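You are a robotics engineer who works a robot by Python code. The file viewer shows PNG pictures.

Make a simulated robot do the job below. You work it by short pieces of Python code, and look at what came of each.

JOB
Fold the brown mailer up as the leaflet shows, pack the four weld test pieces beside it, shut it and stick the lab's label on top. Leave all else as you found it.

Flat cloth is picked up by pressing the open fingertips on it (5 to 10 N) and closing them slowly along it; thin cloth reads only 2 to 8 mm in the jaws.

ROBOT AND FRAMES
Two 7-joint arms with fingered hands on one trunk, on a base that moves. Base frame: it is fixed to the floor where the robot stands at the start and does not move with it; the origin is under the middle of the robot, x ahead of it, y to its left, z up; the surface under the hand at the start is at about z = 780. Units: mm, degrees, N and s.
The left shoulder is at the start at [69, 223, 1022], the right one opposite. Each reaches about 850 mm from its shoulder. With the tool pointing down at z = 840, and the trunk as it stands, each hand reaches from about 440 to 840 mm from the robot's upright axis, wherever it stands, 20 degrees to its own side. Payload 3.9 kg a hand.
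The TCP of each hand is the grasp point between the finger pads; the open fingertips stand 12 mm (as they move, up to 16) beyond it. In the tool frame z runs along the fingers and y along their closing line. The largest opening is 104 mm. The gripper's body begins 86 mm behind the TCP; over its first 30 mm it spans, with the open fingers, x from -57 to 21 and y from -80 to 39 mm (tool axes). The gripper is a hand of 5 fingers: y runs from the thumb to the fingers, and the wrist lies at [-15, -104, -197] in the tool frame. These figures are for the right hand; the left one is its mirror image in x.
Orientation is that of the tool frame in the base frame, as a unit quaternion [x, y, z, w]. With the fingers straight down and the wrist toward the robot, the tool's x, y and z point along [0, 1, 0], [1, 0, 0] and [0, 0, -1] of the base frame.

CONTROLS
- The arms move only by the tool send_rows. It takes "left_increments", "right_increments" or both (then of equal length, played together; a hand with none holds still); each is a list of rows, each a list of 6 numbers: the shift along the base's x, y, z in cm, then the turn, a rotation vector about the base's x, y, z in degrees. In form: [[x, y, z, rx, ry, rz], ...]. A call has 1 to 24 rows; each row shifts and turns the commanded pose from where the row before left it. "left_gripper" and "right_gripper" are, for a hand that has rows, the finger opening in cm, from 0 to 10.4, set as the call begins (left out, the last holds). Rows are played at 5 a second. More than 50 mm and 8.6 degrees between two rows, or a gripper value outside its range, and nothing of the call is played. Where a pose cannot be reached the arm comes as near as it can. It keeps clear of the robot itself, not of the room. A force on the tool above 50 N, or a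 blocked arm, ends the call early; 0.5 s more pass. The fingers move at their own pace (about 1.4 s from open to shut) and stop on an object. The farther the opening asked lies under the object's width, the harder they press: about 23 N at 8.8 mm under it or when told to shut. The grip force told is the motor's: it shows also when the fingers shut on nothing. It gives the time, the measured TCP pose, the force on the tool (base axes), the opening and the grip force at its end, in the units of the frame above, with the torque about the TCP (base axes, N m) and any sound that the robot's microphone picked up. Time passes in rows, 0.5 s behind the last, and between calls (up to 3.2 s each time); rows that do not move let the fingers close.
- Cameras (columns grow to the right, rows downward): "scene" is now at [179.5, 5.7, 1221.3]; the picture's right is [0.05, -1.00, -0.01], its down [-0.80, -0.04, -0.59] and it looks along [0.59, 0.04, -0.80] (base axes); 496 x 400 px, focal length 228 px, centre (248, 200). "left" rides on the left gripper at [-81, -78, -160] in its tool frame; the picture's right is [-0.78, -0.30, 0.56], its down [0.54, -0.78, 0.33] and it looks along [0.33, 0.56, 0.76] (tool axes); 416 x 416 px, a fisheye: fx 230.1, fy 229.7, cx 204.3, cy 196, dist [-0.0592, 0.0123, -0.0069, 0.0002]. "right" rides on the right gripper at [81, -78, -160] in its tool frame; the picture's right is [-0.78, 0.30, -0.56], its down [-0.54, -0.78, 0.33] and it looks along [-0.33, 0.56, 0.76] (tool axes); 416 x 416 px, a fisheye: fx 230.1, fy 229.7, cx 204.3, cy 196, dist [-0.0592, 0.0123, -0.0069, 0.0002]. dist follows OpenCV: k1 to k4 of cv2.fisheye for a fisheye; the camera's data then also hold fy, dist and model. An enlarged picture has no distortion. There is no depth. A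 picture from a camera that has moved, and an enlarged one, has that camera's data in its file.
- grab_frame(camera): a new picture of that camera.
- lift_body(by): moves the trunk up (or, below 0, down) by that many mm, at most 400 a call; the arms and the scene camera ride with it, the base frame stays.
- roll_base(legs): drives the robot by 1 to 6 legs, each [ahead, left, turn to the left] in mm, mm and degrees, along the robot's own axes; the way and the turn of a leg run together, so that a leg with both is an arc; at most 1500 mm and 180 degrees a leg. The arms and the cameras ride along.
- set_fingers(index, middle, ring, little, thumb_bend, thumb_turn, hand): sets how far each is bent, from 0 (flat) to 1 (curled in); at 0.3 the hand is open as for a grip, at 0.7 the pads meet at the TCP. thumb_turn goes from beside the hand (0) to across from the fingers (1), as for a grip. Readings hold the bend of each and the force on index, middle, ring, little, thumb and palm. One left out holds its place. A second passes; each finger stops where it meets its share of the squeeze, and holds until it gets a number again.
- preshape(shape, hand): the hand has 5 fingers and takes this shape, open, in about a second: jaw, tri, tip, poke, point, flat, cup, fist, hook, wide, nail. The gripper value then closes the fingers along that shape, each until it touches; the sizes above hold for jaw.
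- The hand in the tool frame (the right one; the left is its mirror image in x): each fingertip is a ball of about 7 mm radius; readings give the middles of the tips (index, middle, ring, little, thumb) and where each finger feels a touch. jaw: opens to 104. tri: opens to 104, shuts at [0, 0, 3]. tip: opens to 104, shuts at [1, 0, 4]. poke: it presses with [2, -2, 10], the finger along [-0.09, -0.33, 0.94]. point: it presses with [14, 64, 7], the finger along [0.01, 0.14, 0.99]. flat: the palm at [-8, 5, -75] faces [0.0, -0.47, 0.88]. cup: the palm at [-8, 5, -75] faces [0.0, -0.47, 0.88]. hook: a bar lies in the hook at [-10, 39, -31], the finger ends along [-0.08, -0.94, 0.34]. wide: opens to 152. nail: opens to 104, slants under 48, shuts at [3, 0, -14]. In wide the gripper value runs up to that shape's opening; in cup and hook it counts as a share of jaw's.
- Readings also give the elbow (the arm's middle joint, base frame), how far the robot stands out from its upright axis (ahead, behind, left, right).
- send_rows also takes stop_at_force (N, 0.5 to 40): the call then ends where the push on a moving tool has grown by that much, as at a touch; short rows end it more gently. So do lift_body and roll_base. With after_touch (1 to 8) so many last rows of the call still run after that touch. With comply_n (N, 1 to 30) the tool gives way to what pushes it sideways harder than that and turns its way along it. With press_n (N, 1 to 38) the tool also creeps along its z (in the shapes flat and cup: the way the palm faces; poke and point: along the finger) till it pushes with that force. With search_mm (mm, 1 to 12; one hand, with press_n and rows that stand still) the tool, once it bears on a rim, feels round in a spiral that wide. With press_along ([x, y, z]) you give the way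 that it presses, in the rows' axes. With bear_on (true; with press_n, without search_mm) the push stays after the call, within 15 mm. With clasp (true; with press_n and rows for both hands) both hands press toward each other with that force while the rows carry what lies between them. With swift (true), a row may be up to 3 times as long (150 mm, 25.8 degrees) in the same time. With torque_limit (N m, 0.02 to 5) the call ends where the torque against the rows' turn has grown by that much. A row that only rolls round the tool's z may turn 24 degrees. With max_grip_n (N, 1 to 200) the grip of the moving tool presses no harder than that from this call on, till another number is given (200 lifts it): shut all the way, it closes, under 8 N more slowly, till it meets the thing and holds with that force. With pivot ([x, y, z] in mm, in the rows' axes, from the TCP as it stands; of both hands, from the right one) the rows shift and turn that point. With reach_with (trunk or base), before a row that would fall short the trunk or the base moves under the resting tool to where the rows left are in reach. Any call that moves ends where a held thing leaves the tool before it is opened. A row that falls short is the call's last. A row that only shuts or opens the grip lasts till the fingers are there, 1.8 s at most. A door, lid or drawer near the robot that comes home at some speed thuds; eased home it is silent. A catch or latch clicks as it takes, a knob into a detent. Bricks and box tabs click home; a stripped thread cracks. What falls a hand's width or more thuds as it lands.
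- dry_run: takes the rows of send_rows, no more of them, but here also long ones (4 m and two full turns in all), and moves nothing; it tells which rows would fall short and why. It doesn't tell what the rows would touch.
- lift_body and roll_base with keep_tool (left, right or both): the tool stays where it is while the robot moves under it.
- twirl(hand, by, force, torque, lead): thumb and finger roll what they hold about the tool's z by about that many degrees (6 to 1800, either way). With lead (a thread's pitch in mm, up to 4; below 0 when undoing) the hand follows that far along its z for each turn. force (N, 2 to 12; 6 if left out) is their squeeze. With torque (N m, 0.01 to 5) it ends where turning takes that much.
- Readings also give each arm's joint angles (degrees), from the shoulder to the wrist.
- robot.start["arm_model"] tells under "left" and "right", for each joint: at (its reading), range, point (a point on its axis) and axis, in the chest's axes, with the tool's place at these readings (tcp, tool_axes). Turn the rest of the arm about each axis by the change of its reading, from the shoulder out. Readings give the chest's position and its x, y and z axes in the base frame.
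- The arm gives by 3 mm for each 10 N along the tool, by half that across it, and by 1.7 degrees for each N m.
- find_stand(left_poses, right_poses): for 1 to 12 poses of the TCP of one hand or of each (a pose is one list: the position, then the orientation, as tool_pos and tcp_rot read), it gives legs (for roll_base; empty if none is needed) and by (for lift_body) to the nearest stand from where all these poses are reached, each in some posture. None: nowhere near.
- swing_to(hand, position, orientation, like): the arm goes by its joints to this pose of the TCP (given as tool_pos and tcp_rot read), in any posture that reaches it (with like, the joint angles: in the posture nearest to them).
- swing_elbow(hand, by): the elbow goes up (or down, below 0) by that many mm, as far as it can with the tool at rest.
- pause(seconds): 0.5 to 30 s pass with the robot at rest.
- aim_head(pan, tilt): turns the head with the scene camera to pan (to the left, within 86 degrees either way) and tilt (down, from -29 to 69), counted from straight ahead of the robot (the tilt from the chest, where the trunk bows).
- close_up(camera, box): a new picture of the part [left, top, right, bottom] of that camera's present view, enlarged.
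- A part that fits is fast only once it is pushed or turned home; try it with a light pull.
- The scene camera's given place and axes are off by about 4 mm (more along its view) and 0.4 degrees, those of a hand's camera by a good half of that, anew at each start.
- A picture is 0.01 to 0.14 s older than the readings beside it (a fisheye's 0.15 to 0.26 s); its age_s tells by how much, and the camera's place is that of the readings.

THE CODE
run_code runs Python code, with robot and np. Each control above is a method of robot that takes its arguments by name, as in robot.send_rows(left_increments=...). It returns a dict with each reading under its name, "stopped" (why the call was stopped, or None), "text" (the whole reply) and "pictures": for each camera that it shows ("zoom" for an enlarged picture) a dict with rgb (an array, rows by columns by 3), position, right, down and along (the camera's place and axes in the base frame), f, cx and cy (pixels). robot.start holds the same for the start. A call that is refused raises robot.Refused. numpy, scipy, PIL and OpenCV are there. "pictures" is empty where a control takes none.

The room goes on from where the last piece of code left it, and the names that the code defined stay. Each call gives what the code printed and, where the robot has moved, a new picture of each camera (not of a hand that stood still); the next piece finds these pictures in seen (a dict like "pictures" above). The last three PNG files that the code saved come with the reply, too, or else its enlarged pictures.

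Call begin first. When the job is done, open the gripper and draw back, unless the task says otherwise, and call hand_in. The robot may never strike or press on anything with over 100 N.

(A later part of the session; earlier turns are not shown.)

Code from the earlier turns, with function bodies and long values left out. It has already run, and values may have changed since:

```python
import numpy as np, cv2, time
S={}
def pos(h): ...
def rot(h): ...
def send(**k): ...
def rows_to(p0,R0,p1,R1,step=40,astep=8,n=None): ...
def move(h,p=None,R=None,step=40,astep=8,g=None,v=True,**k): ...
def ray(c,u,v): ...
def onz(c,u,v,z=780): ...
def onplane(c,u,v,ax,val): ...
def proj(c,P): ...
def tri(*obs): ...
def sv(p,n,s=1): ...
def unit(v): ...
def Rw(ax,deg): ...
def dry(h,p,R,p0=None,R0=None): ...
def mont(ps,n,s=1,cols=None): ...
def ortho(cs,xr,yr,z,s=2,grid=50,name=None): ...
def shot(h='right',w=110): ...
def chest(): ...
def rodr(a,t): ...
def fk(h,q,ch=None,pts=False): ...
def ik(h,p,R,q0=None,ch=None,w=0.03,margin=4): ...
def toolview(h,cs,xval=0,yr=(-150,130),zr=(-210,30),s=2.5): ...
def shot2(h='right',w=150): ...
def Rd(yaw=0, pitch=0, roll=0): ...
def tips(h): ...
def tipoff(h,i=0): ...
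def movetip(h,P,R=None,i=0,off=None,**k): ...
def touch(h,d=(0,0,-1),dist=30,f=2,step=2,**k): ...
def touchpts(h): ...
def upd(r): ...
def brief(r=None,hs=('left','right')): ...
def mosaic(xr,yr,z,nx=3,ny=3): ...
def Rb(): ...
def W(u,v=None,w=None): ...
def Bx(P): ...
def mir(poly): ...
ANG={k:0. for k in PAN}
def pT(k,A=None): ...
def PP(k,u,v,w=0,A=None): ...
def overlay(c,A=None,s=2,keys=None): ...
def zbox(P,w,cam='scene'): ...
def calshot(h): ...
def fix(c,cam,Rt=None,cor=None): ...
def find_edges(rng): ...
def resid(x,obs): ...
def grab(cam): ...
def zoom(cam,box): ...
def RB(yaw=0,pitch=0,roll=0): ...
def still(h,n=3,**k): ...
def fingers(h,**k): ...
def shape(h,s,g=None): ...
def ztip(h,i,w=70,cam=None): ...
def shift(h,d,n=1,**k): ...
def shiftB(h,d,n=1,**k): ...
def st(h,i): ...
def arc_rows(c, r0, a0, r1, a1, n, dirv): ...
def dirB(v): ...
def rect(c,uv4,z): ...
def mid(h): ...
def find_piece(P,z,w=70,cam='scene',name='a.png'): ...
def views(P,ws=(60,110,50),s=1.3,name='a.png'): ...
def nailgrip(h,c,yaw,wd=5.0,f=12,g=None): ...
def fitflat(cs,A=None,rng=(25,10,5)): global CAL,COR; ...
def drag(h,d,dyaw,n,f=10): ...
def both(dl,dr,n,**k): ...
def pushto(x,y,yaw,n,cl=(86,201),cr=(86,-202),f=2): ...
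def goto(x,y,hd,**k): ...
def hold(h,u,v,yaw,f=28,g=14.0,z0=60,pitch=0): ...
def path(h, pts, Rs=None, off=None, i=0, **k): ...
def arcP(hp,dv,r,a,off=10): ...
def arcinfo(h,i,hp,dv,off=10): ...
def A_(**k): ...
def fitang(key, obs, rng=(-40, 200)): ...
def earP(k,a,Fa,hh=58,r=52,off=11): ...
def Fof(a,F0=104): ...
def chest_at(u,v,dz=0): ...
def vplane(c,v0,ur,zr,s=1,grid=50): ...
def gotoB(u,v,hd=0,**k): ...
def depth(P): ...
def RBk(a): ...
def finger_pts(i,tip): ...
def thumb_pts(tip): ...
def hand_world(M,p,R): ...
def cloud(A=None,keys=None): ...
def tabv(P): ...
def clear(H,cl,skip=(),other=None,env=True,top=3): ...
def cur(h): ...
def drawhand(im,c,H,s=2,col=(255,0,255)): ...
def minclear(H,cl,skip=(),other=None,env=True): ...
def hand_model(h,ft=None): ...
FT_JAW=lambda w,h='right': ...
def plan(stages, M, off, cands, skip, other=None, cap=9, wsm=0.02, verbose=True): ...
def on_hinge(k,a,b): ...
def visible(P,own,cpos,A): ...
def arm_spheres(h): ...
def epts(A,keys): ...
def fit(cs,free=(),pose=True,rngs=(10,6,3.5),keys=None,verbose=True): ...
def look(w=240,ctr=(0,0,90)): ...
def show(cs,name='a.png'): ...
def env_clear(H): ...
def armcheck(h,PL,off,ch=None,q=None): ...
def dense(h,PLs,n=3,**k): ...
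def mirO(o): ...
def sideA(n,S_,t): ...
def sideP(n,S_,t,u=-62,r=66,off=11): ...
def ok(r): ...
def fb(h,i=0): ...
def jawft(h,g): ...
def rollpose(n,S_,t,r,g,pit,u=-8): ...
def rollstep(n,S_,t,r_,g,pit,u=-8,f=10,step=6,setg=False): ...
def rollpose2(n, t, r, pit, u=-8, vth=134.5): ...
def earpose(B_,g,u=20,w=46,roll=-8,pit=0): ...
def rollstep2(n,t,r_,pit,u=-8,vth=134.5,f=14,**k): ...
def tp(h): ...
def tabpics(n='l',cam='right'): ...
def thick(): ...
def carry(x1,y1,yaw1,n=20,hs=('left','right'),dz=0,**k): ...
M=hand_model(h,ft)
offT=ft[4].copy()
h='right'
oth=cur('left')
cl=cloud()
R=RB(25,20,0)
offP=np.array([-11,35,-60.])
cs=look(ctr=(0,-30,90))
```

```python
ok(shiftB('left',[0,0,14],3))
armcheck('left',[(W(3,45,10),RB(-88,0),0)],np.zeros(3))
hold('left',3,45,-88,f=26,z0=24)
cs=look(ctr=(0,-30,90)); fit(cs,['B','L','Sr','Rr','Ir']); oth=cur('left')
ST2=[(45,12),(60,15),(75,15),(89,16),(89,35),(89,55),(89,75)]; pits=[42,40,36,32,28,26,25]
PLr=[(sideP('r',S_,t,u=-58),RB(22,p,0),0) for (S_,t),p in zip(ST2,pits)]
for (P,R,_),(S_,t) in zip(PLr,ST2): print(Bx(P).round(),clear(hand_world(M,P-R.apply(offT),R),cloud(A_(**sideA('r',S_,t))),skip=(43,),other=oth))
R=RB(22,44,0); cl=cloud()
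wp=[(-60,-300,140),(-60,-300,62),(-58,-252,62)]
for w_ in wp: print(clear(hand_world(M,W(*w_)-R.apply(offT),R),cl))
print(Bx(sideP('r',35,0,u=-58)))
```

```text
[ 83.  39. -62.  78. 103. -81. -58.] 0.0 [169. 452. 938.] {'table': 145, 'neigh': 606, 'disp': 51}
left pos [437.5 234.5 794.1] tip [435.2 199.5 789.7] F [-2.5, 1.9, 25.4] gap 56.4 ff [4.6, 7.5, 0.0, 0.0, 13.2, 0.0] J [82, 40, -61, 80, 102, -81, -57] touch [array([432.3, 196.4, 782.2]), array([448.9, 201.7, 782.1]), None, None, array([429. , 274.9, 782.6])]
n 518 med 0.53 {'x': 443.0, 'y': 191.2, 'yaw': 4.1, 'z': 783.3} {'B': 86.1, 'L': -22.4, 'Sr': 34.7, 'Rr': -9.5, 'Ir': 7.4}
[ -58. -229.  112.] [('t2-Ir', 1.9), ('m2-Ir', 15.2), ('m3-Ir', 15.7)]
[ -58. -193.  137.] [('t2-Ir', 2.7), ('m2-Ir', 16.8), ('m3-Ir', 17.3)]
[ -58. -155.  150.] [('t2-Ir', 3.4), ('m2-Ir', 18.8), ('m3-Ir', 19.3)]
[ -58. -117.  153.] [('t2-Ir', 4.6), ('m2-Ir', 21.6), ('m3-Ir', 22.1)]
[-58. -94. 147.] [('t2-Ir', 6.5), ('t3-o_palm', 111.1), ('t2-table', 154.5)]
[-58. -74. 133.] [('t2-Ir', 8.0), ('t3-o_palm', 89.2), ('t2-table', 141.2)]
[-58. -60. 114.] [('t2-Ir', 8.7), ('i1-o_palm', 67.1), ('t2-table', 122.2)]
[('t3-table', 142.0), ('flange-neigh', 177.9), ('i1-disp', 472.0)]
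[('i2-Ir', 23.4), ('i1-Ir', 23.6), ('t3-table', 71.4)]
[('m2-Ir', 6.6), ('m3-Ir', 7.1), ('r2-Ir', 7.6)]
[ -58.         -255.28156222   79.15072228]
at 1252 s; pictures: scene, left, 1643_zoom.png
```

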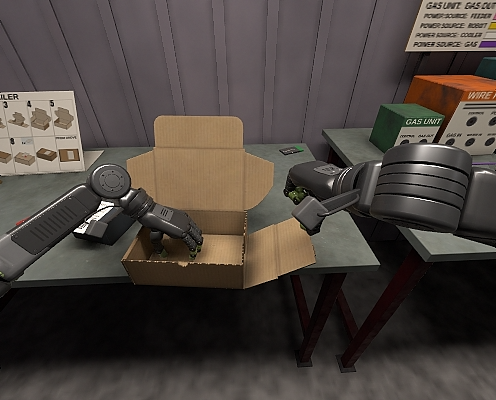

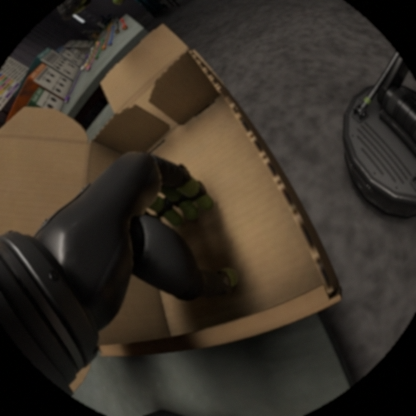

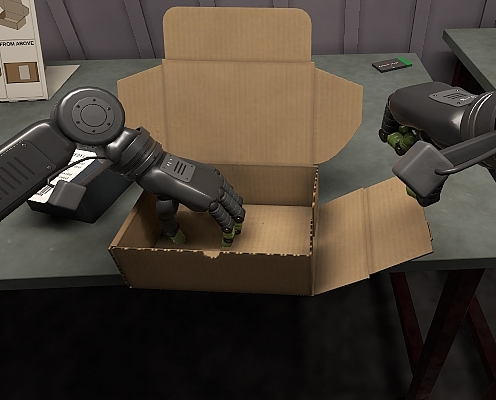

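```python
h='right'
wp=[sideP('r',35,-2,u=-60,r=125,off=-20),sideP('r',35,-2,u=-60,r=115,off=14),sideP('r',35,-2,u=-58,r=64,off=14)]
for P in wp: print(Bx(P).round(),clear(hand_world(M,P-R.apply(offT),R),cl))
ok(movetip(h,W(-45,-300,190),RB(22,30,0),i=4,v=False))
ok(movetip(h,wp[0],R,i=4,v=False)); 
for P in wp[1:]: ok(movetip(h,P,R,i=4,v=False,step=12,stop_at_force=4))
for k in range(len(PLr)):
    r=dense(h,[PLr[k]],n=4,i=4,stop_at_force=7); print(ST2[k],end=' '); st(h,4)
    if r.get('stopped'): break
ANG.update(sideA('r',*ST2[k])); cs=look(ctr=(0,-30,90)); fit(cs,['Sr','Rr','Ir','B','L','F']); show(cs)
```

```text
[ -60. -289.  135.] [('t3-table', 137.0), ('flange-neigh', 183.1), ('i1-disp', 460.2)]
[ -60. -299.  101.] [('t3-table', 105.6), ('palm-neigh', 157.6), ('i1-disp', 464.9)]
[ -58. -256.   73.] [('t3-Ir', 1.5), ('t2-Ir', 1.9), ('m2-Ir', 15.7)]
(45, 12) tip [ -56.7 -228.2  110.7] F [ 0.6 -0.5 -1.2] ff [0.1, 0.1, 0.1, 0.0, 0.2, 0.0] touch rel None
(60, 15) tip [ -59.9 -192.6  136.4] F [-0.2 -0.4 -1. ] ff [0.0, 0.0, 0.0, 0.0, 0.5, 0.0] touch rel [-0.4  6.4  2.2]
(75, 15) tip [ -56.4 -155.9  150.9] F [-0.5 -1.2  1. ] ff [0.1, 0.0, 0.1, 0.1, 0.7, 0.0] touch rel [-0.6  6.5  1.3]
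(89, 16) tip [ -58.5 -116.3  154.6] F [-0.4 -1.5 -0.5] ff [0.0, 0.0, 0.0, 0.1, 0.9, 0.1] touch rel [ 3.1  6.9 -7.5]
(89, 35) tip [-59.2 -96.4 145.6] F [-0.  -1.4  0.9] ff [0.0, 0.0, 0.1, 0.1, 1.5, 0.1] touch rel [ 2.9  7.3 -7. ]
(89, 55) tip [-56.2 -75.  134.2] F [-0.2 -1.8  0.2] ff [0.1, 0.0, 0.0, 0.0, 1.9, 0.0] touch rel [ 3.7  7.2 -7.1]
(89, 75) tip [-57.9 -58.  113.1] F [ 1.5 -0.4  1.8] ff [0.0, 0.0, 0.0, 0.0, 1.7, 0.1] touch rel [ 2.5  5.2 -7.4]
n 341 med 0.48 {'x': 443.5, 'y': 191.4, 'yaw': 4.3, 'z': 783.3} {'Sr': 91.2, 'Rr': 60.1, 'Ir': 8.7, 'B': 87.3, 'L': -23.7, 'F': 91.7}
at 1272 s; pictures: scene, right, a.png
```

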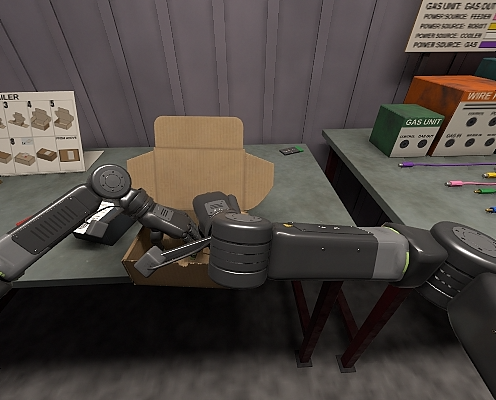

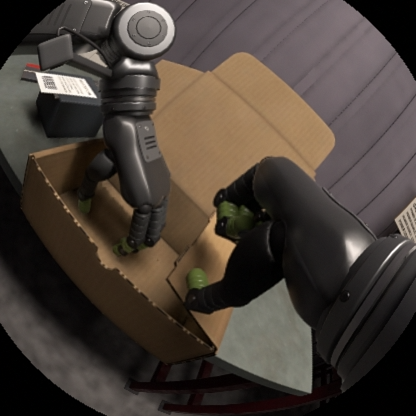

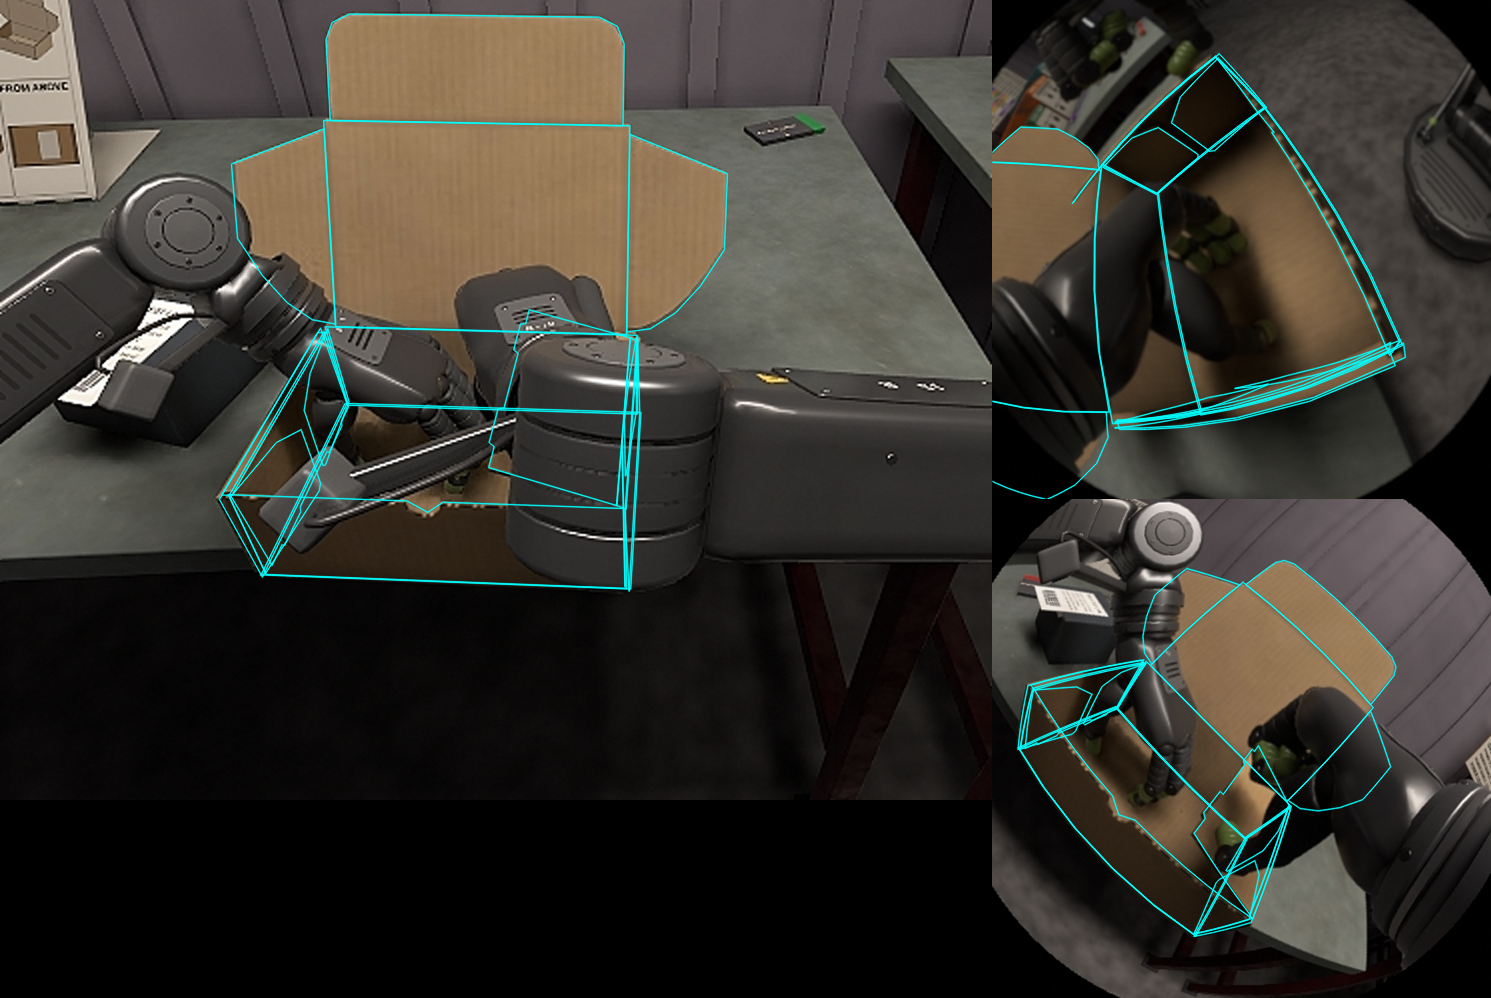

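```python
r=dense(h,[(sideP('r',89,93,u=-56),RB(22,24,0))],n=5,i=4,stop_at_force=6); st(h,4); brief(r,())
for S_,t,p in [(89,70,25),(85,52,28),(72,46,32),(58,42,36)]:
    ok(dense(h,[(sideP('r',S_,t,u=-58),RB(22,p,0))],n=2,i=4)); st(h,4)
ok(shiftB(h,[0,-40,15],3))
ANG.update(Sr=66,Rr=40,Ir=11); cs=look(ctr=(0,-30,90)); fit(cs,['Sr','Rr','Ir','B','L','F'],rngs=(18,10,6,3.5)); show(cs)
```

```text
tip [-58.7 -53.9  93.3] F [ 0.6 -0.9  1.4] ff [0.1, 0.1, 0.0, 0.0, 1.7, 0.1] touch rel [ 0.7  0.3 -8. ]
tip [-57.3 -63.6 117.8] F [-0.3  0.4  0.7] ff [0.0, 0.0, 0.0, 0.0, 0.7, 0.1] touch rel [ 3.4  7.8 -7.1]
tip [-57.4 -87.7 138.8] F [-0.3  0.  -0.4] ff [0.0, 0.0, 0.1, 0.0, 0.4, 0.0] touch rel [ 3.6  7.8 -6.8]
tip [ -58.7 -126.4  145.1] F [ 0.1 -0.7 -0.4] ff [0.1, 0.1, 0.0, 0.0, 0.1, 0.1] touch rel None
tip [ -58.4 -165.3  142.9] F [ 0.1 -0.3  0.5] ff [0.0, 0.1, 0.1, 0.1, 0.0, 0.0] touch rel None
n 447 med 0.47 {'x': 444.1, 'y': 192.2, 'yaw': 4.0, 'z': 783.3} {'Sr': 67.5, 'Rr': 18.9, 'Ir': 28.6, 'B': 87.4, 'L': -23.3, 'F': 91.2}
at 1279 s; pictures: scene, right, a.png
```

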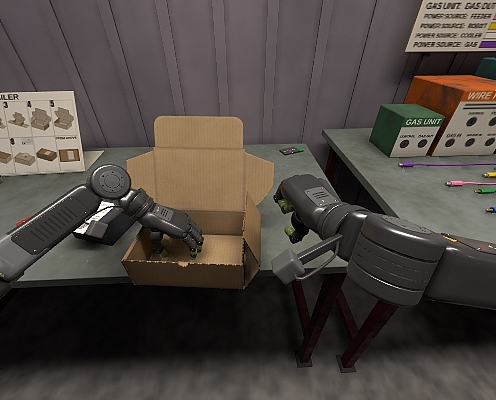

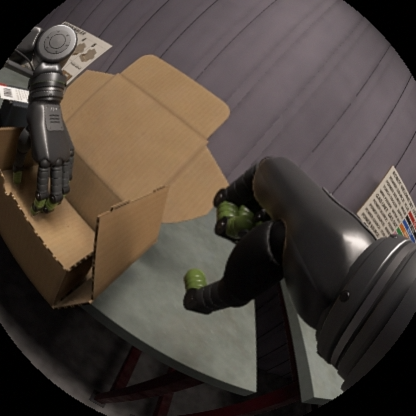

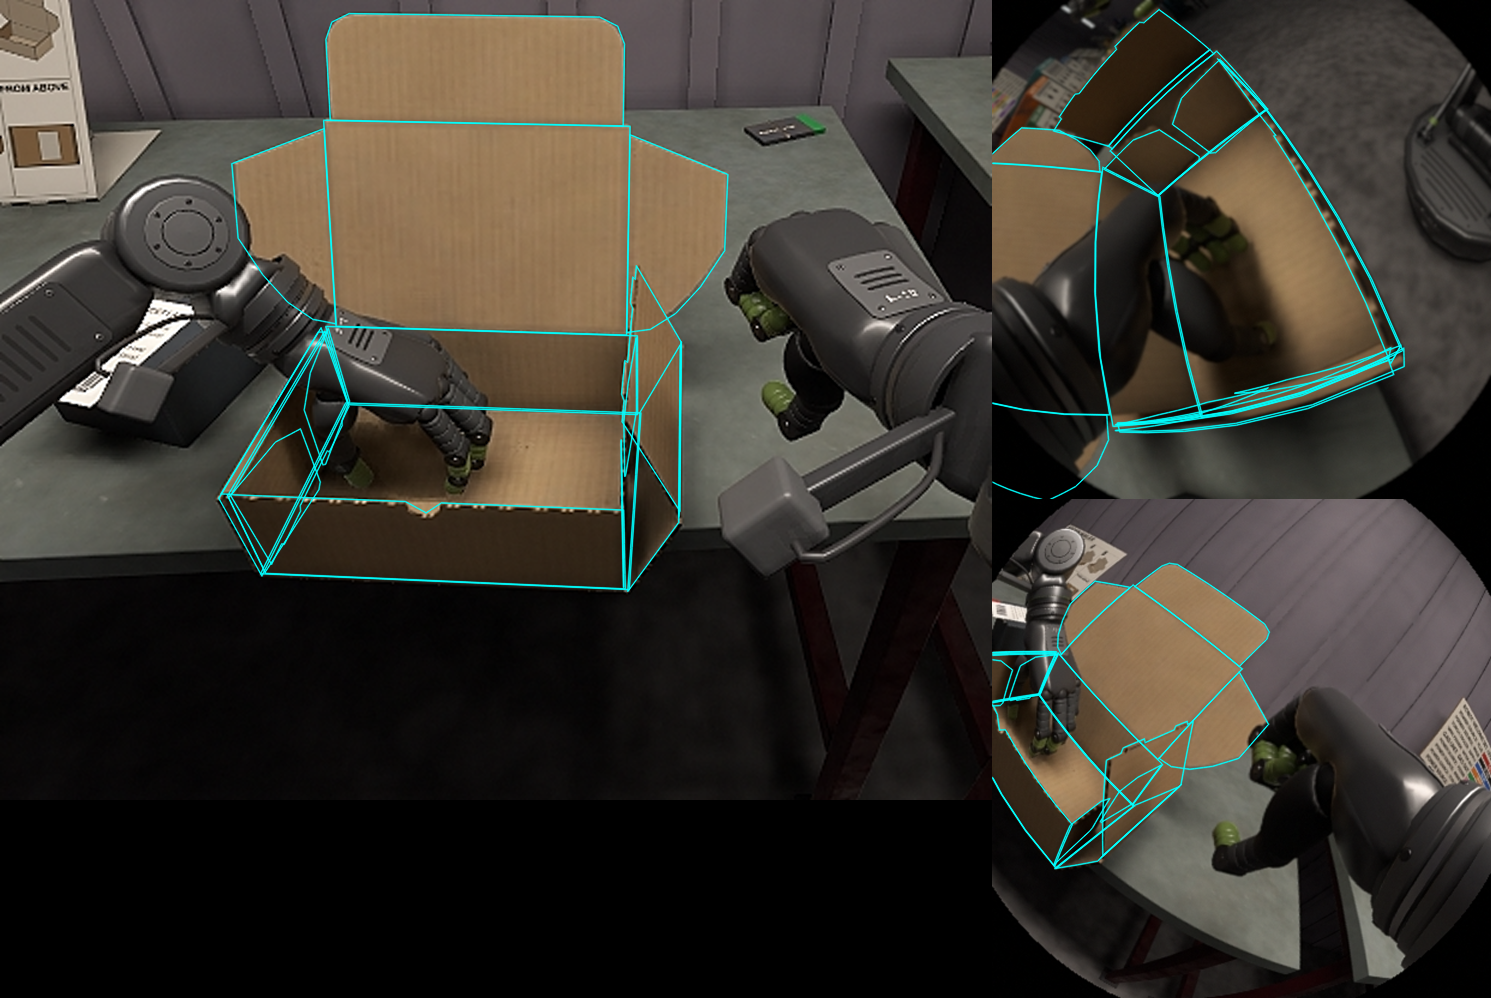

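```python
h='right'; UU=14
ok(shiftB(h,[10,-20,25],2)); shape(h,'jaw',6.2)
p,R,ft=rollpose('r',60,33,55,60,20,u=UU); q,e=ik(h,p,R); print(q.round(),e,clear(hand_world(hand_model(h,ft),p,R),cloud(),other=cur('left')))
ok(move(h,p+Rb().apply([0,-25,15]),R,v=False)); 
p,R,ft=rollpose('r',63,38,55,60,20,u=UU); ok(move(h,p,R,step=15))
for a in [(67,50,55,60,20),(78,55,55,60,20),(89,60,54,60,20),(90,80,52,60,20),(90,95,52,60,20)]:
    r=rollstep('r',*a,u=UU,f=7)
    if r.get('stopped'): break
else:
    for t,pit in [(105,20),(115,19),(125,17),(134,15)]:
        r=rollstep2('r',t,52,pit,u=UU,vth=134,f=6,max_grip_n=200)
        if r.get('stopped') or np.linalg.norm(S['right_force'])>7: break
ANG.update(Sr=89,Rr=72,Ir=62); cs=look(ctr=(0,-30,90)); fit(cs,['Sr','Rr','Ir','B','L','F']); show(cs)
```

```text
[ 74.  29. -34.  84.  99. -84. -43.] 0.0 [('t3-table', 102.1), ('m2-o_m1', 162.6), ('wrist-neigh', 164.5)]
right pos [460.6  -4.1 907.2] tip [452.8  33.  915.9] F [-0.4, 0.1, 1.0] gap 62.4 ff [0.1, 0.0, 0.0, 0.1, 0.0, 0.1] J [94, 40, -70, 85, 123, -64, -49] touch None
67 50 tip [  12.8 -132.9  135.4] F [-0.5  0.6  0.4] ff [0.1, 0.2, 0.1, 0.0, 0.0, 0.0]
78 55 tip [  13.8 -107.3  130.5] F [0.4 0.3 1.5] ff [0.3, 0.0, 0.1, 0.0, 0.0, 0.1]
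89 60 tip [ 12.8 -77.3 121.6] F [ 0.1 -1.1  0.5] ff [0.8, 0.0, 0.0, 0.0, 0.1, 0.0]
90 80 tip [ 13.4 -69.7 102.9] F [-0.7 -0.1  1. ] ff [0.1, 1.6, 0.0, 0.0, 0.0, 0.0]
90 95 tip [ 12.7 -65.4  87.9] F [ 0.  -1.   1.8] ff [0.0, 1.7, 0.0, 0.1, 0.0, 0.1]
105 g 58.4 55.4 0.9 th [   3.7 -132.5   51.5] tip [ 14.8 -65.1  75.4] F [-0.1 -0.6  1.1] ff [0.7, 0.8, 0.0, 0.0, 1.4, 0.0]
115 g 56.1 56.1 0.4 th [   3.5 -134.2   44.4] tip [ 14.5 -66.7  68. ] F [ 0.6 -0.5  1.9] ff [1.0, 0.2, 0.9, 0.0, 0.3, 0.0]
125 g 51.9 47.3 1.4 th [   3.5 -133.5   40.6] tip [ 14.3 -71.3  58.1] F [ 0.1 -0.3  1.3] ff [0.9, 0.7, 0.3, 0.1, 2.1, 0.0]
134 g 46.9 46.7 0.2 th [   2.9 -136.2   36. ] tip [ 13.8 -74.   51. ] F [-0.5  1.1  2.5] ff [0.9, 0.7, 0.5, 0.1, 0.2, 0.0]
n 320 med 0.58 {'x': 442.4, 'y': 191.3, 'yaw': 4.2, 'z': 783.3} {'Sr': 89.0, 'Rr': 76.7, 'Ir': 62.5, 'B': 86.7, 'L': -21.2, 'F': 90.7}
at 1302 s; pictures: scene, right, a.png
```

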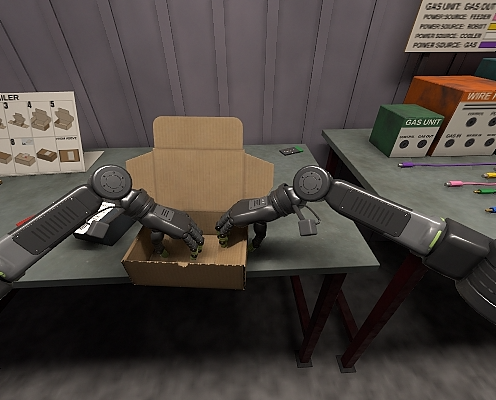

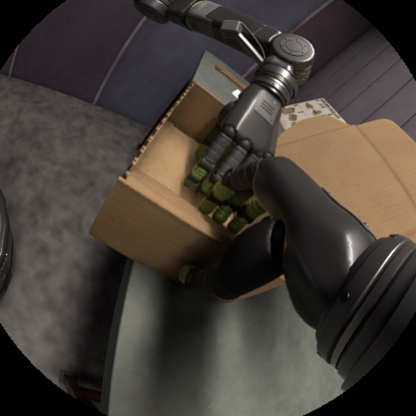

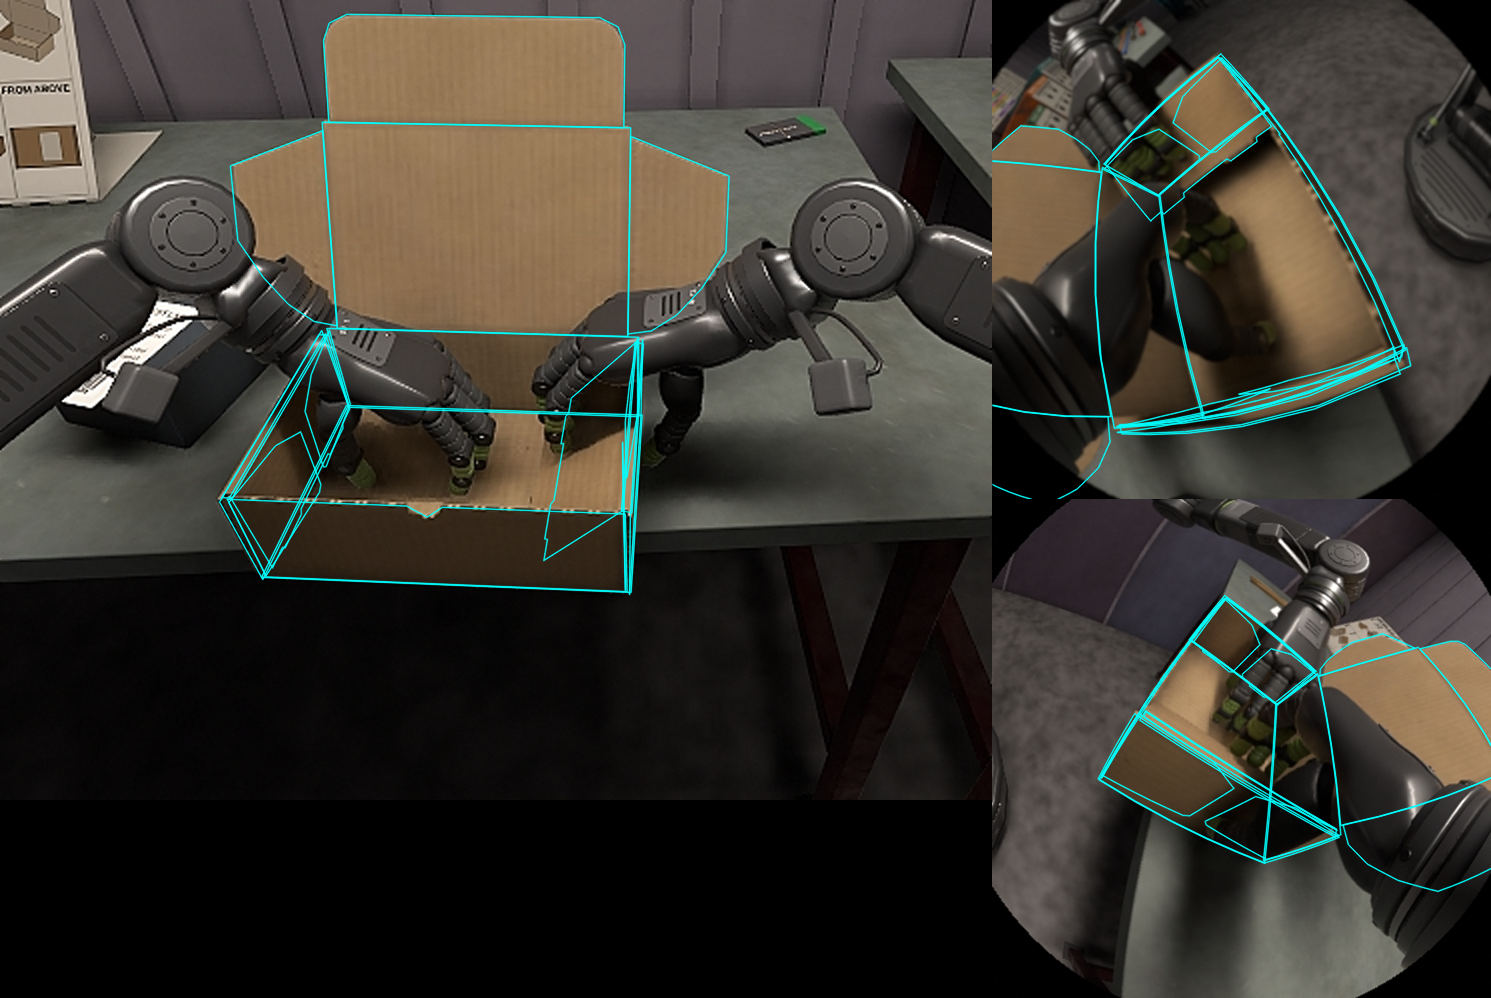

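```python
for t,pit in [(142,13),(150,11),(158,9)]:
    r=rollstep2('r',t,52,pit,u=UU,vth=134,f=6)
    if r.get('stopped') or np.linalg.norm(S['right_force'])>7: break
else:
  for t,pit,g in [(165,7,2.0),(171,5,1.4),(177,3,0.8),(180,2,0.0)]:
    p,R,g_=rollpose2('r',t,54,pit,u=UU,vth=133)
    r=move(h,p,R,step=4,astep=2,v=False); brief(r,())
    r=still(h,5,right_gripper=g); brief(r,()); print(t,S[h+'_finger_gap'],S[h+'_gripper_force'],tp(h),end=' '); fb(h,1)
mont(tabpics('r','left'),'a.png',s=1.3)
```

```text
142 g 41.7 39.1 1.8 th [   2.6 -130.8   35. ] tip [ 13.3 -79.5  46.9] F [ 0.9 -0.8  0.4] ff [1.1, 0.8, 0.0, 0.1, 2.4, 0.0]
150 g 35.8 35.9 0.8 th [   2.4 -133.7   29.6] tip [ 13.1 -85.   38.2] F [0.6 2.2 1.5] ff [0.6, 0.6, 0.9, 0.0, 0.2, 0.0]
158 g 29.4 29.2 0.9 th [   2.5 -131.4   30.7] tip [ 13.5 -90.1  37.1] F [-0.8 -0.1  3. ] ff [0.5, 0.2, 0.6, 0.0, 1.3, 0.0]
  | stopped in row 2 (right hand): the held thing left the tool; the commanded pose is now the measured one
165 22.2 6.1 [[-4.5, -100.9, 29.6], [12.1, -100.7, 29.6], [28.3, -100.2, 31.5], None, [1.1, -125.2, 28.4]] tip [ 12.1 -94.6  30.9] F [-0.8 -1.4 -0.3] ff [2.1, 0.7, 0.6, 0.0, 6.1, 0.1]
171 19.7 15.1 [[-2.6, -101.2, 30.2], [15.2, -101.6, 30.1], [31.6, -102.9, 33.2], [46.4, -107.5, 45.2], [3.4, -125.8, 29.7]] tip [ 14.5 -97.1  30.9] F [-1.8  2.   2.8] ff [9.0, 4.6, 2.4, 0.4, 14.4, 0.1]
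177 19.5 23.3 [[-3.9, -101.3, 28.4], [13.8, -101.3, 29.8], [29.5, -102.1, 32.8], [45.4, -106.5, 44.8], [3.2, -126.0, 30.4]] tip [ 12.1 -96.9  31. ] F [-0.5  6.1  4.9] ff [13.5, 7.8, 3.7, 0.7, 17.7, 0.1]
180 19.6 23.0 [[-3.4, -102.5, 28.5], [12.7, -102.3, 29.0], [30.5, -103.7, 32.0], [45.9, -105.7, 44.9], [3.0, -125.0, 30.4]] tip [ 12.8 -97.4  31.2] F [ 0.8 11.4  6.7] ff [14.8, 8.3, 5.0, 1.7, 16.0, 0.1]
at 1322 s; pictures: scene, right, a.png
```

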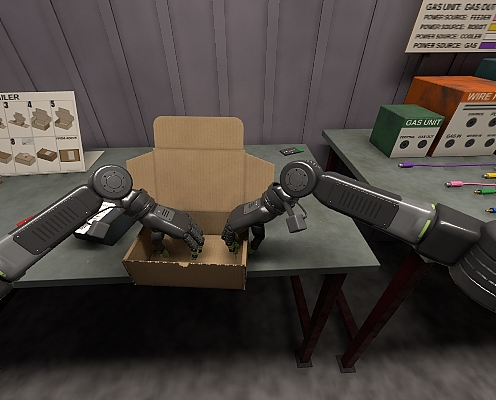

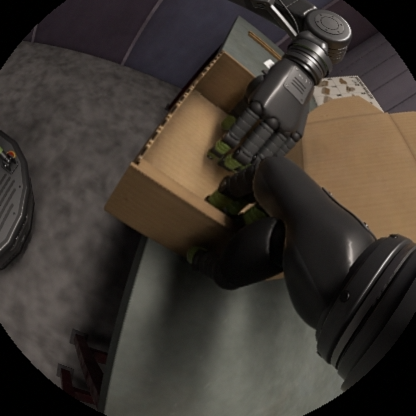

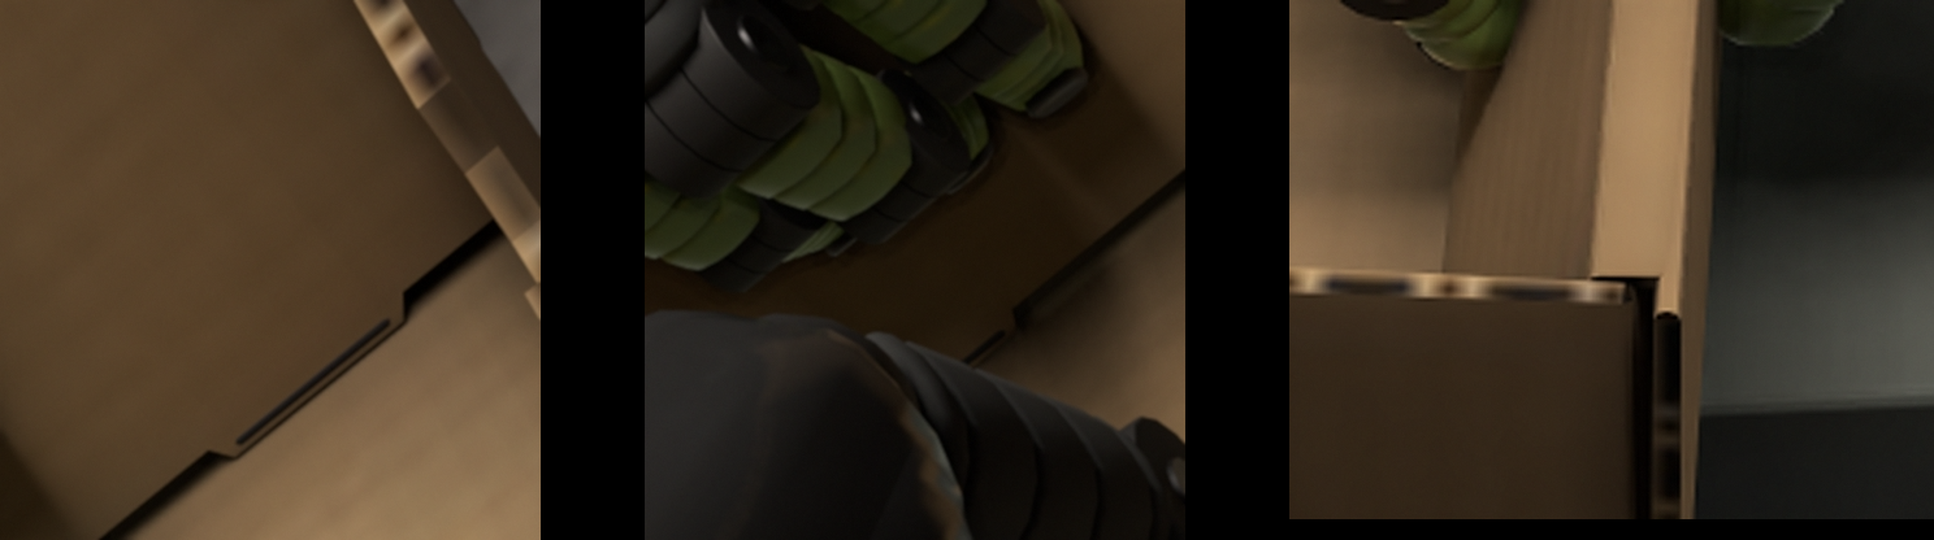

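```python
r=shiftB(h,[0,4,3],2); r=still(h,4,right_gripper=3.4); fb(h,1)
ok(move(h,W(3,-113,15),RB(90,2),step=4,v=False)); fb(h,1)
r=still(h,7,right_gripper=0.0); brief(r,()); print(S[h+'_finger_gap'],S[h+'_gripper_force'],tp(h),end=' '); fb(h,1)
for d in ([0,-1.5,2],[0,-1.5,2],[0,-1.5,1.5],[0,-1.5,1]):
    if 'click' in r['text']: break
    r=shiftB(h,d,2); brief(r,()); print(S[h+'_finger_gap'],tp(h)[1],tp(h)[4],end=' '); fb(h,1)
print(S['left_force'])
mont(tabpics('r','left'),'a.png',s=1.3)
```

```text
tip [ 13.9 -89.9  28.9] F [-0.2  0.4  0.6] ff [0.6, 0.2, 0.1, 0.0, 0.0, 0.0]
tip [ 13.8 -91.1  12.7] F [0.1 4.2 3.7] ff [1.4, 3.3, 0.1, 0.1, 0.1, 0.1]
25.2 22.7 [[-1.2, -102.7, 10.8], [14.8, -103.0, 10.5], [31.8, -103.6, 13.0], None, [4.6, -124.0, 13.7]] tip [ 15.5 -97.2  11.8] F [-0.4 -4.6  1. ] ff [6.6, 3.7, 2.6, 0.1, 16.6, 0.1]
23.1 [15.6, -105.6, 8.9] [4.0, -125.1, 11.5] tip [  16.1 -100.1    9.6] F [ 0.7 -4.7 -1.5] ff [6.9, 3.6, 2.1, 0.1, 16.5, 0.0]
18.5 [14.2, -109.0, 10.2] [3.7, -124.1, 12.6] tip [  15.  -103.9   10.7] F [-0.7 -5.  -5.2] ff [5.8, 3.6, 0.9, 0.2, 15.8, 0.0]
14.8 [15.0, -114.4, 11.2] [5.2, -124.1, 12.8] tip [  15.8 -110.2   11.3] F [ 0.4 -4.8 -7.1] ff [5.7, 2.9, 1.2, 0.4, 15.0, 0.0]
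11.8 [15.0, -116.7, 12.5] [3.7, -125.8, 12.8] tip [  15. -112.   12.] F [ 0.1 -3.4 -8.3] ff [6.7, 4.1, 1.9, 1.3, 16.7, 0.0]
[-1.3, -0.9, 25.8]
at 1334 s; pictures: scene, right, a.png
```

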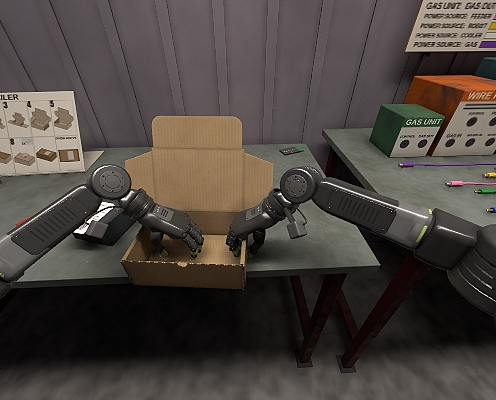

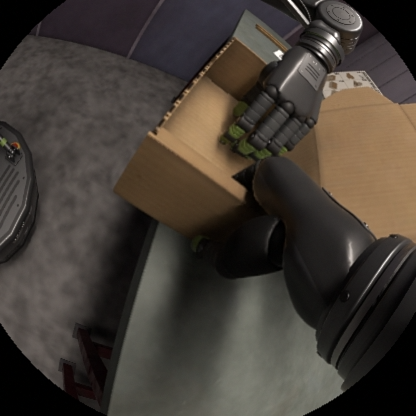

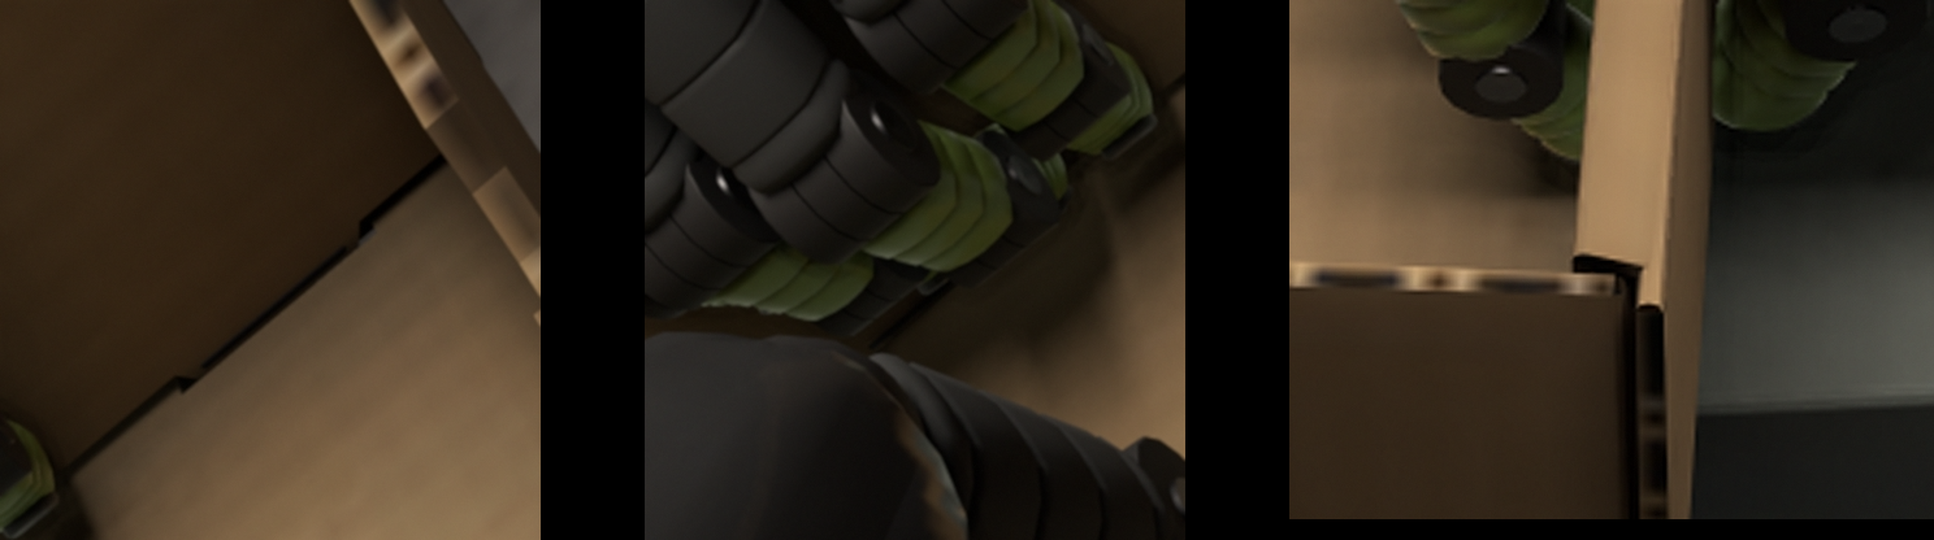

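```python
for d in ([0,0,-2.5],[0,0,-2.5],[0,0,-2],[0,0,-2],[0,0,-1.5]):
    r=shiftB(h,d,2); brief(r,()); print(S[h+'_finger_gap'],tp(h)[1],tp(h)[4],end=' '); fb(h,1)
    if 'click' in r['text'] or S['right_force'][2]>12: break
mont(tabpics('r','left'),'a.png',s=1.3)
```

```text
11.1 [15.3, -115.6, 9.7] [4.5, -124.0, 10.4] tip [  15.3 -110.6   10.2] F [ 0.4 -3.  -6.2] ff [7.1, 4.0, 1.8, 1.2, 17.3, 0.1]
11.1 [15.2, -115.3, 9.3] [3.7, -124.4, 10.9] tip [  15.4 -110.4    9.9] F [-0.1 -3.9 -2.6] ff [6.9, 4.5, 2.1, 1.7, 18.6, 0.0]
11.1 [13.9, -113.2, 9.9] [3.5, -122.8, 11.1] tip [  14.3 -109.3   10.6] F [-0.6 -4.9  1.9] ff [6.6, 4.9, 2.3, 1.3, 20.4, 0.0]
11.1 [13.8, -113.6, 10.4] [3.2, -124.5, 11.4] tip [  14.3 -109.2   10.6] F [-2.4 -5.2  3.3] ff [6.6, 4.9, 2.3, 1.3, 20.8, 0.0]
11.1 [13.5, -113.5, 10.6] [3.4, -124.2, 11.2] tip [  14.3 -109.1   10.4] F [-1.7 -6.5  5. ] ff [6.6, 4.9, 2.7, 1.1, 21.3, 0.0]
at 1338 s; pictures: scene, a.png
```

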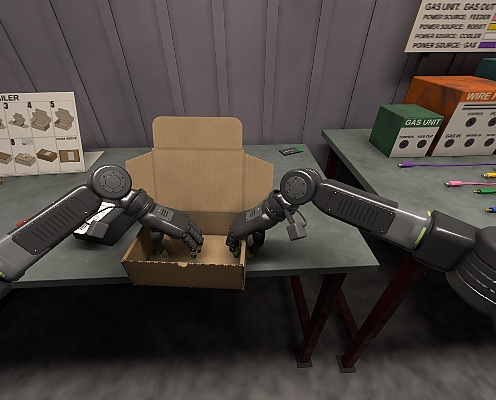

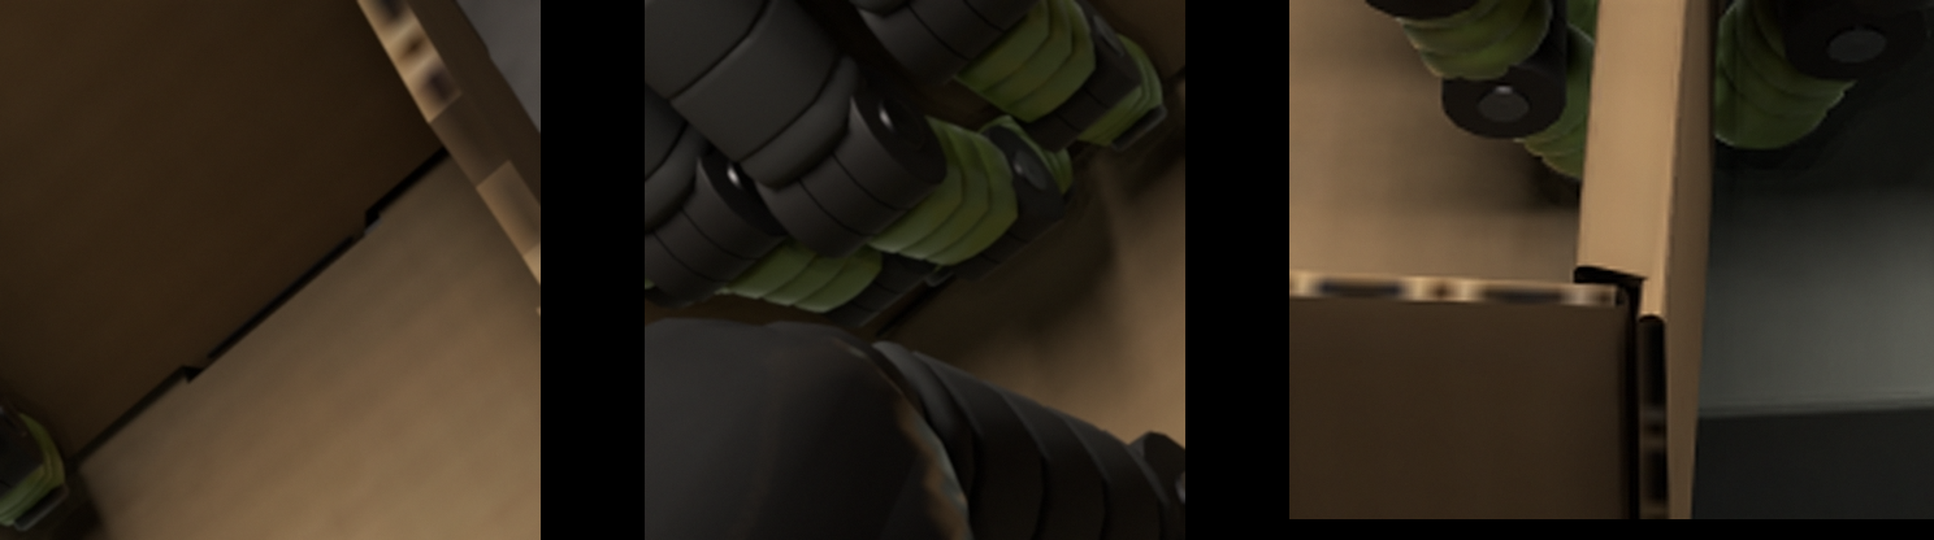

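```python
for d in ([0,-2.5,0],[0,-2.5,0],[0,-2,-1.5],[0,0,-2],[0,0,-2]):
    r=shiftB(h,d,2); brief(r,()); print(S[h+'_finger_gap'],tp(h)[1],tp(h)[4],end=' '); fb(h,1)
    if 'click' in r['text'] or S['right_force'][2]>14: break
mont(tabpics('r','left'),'a.png',s=1.3)
```

```text
11.0 [14.5, -114.3, 9.6] [3.6, -123.7, 10.7] tip [  14.4 -109.3   10.3] F [-1.9 -3.2  5.3] ff [7.2, 5.8, 2.8, 1.1, 19.9, 0.1]
11.2 [14.5, -115.2, 11.5] [4.4, -124.7, 11.8] tip [  15.2 -110.6   11.6] F [0.9 0.9 4. ] ff [7.5, 6.1, 2.7, 1.7, 16.8, 0.0]
10.9 [14.2, -114.9, 8.7] [4.0, -123.7, 9.6] tip [  13.2 -110.3    8.9] F [0.4 4.8 6.2] ff [9.0, 7.2, 3.1, 2.2, 16.7, 0.0]
12.1 [14.1, -114.3, 7.7] [3.8, -123.8, 9.4] tip [  13.1 -110.3    8.5] F [1.3 5.5 7.8] ff [8.8, 7.3, 3.7, 2.9, 17.0, 0.0]
12.1 [14.1, -115.3, 9.1] [3.6, -124.0, 10.8] tip [  14.7 -111.4    8.3] F [-0.2  5.8  9.7] ff [8.8, 7.4, 3.7, 2.7, 17.7, 0.1]
at 1342 s; pictures: scene, a.png
```

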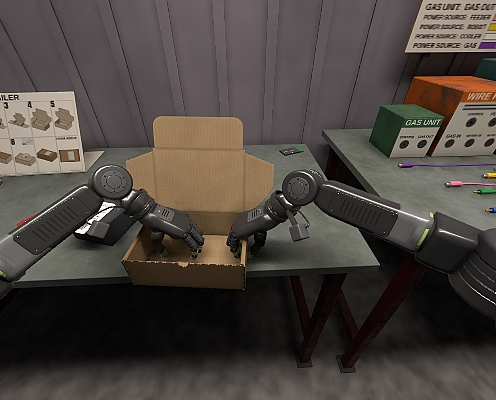

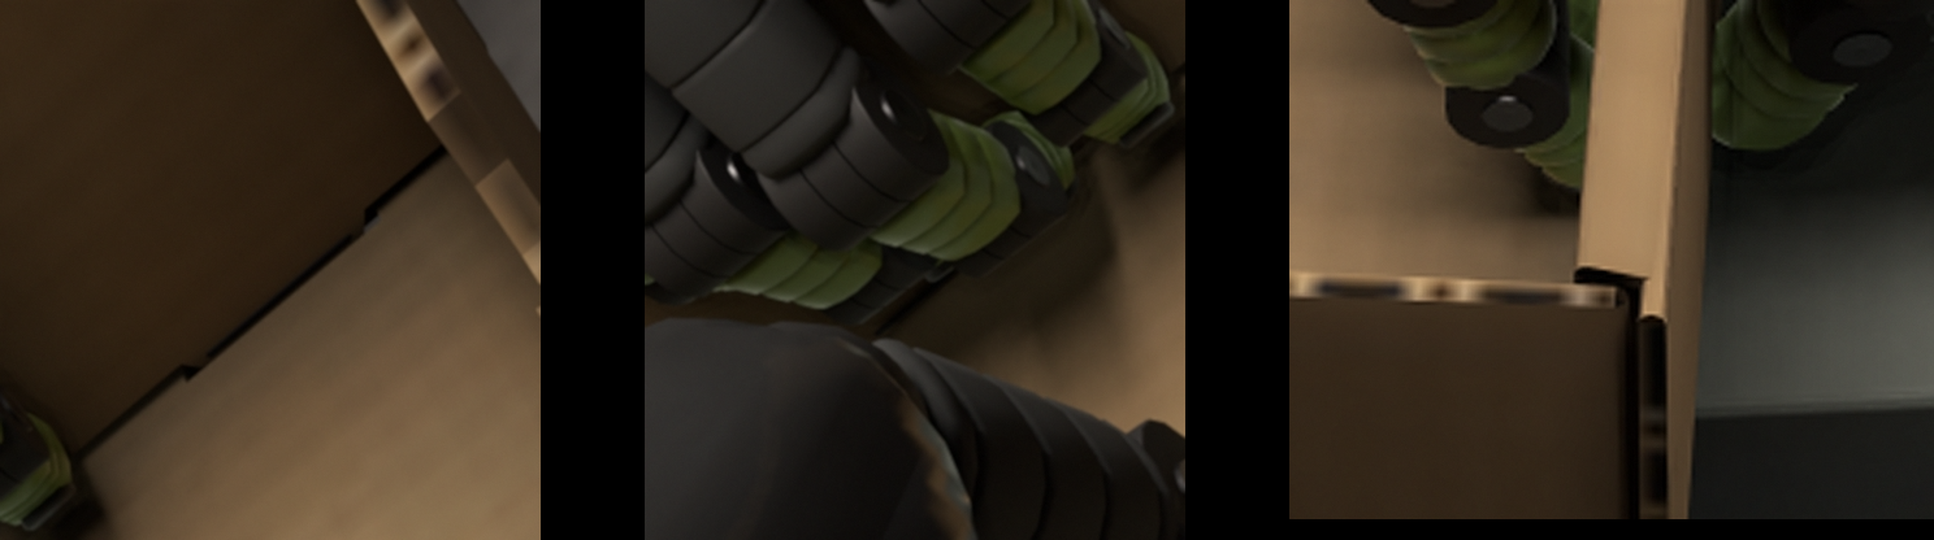

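```python
r=shiftB(h,[0,3,4],3); brief(r,()); fb(h,1)
r=still(h,5,right_gripper=0.0,max_grip_n=4); brief(r,()); fb(h,1)
A1=tabpics('r','left')
r=still(h,5,right_gripper=2.2,max_grip_n=200); brief(r,()); fb(h,1)
mont(A1+tabpics('r','left'),'a.png',s=1.2,cols=3)
```

```text
tip [  15.6 -111.2    9.4] F [-0.1  1.5  6.6] ff [7.2, 6.9, 2.9, 1.8, 17.5, 0.0]
  | heard: click, click
tip [  13.5 -108.9    8.7] F [-0.6  1.6  3.8] ff [1.1, 1.8, 0.5, 1.1, 2.8, 0.0]
  | heard: click, click
tip [  14.3 -108.4    6.8] F [-0.5  0.3  3.9] ff [3.8, 0.4, 1.0, 0.0, 0.0, 0.0]
at 1346 s; pictures: scene, right, a.png
```

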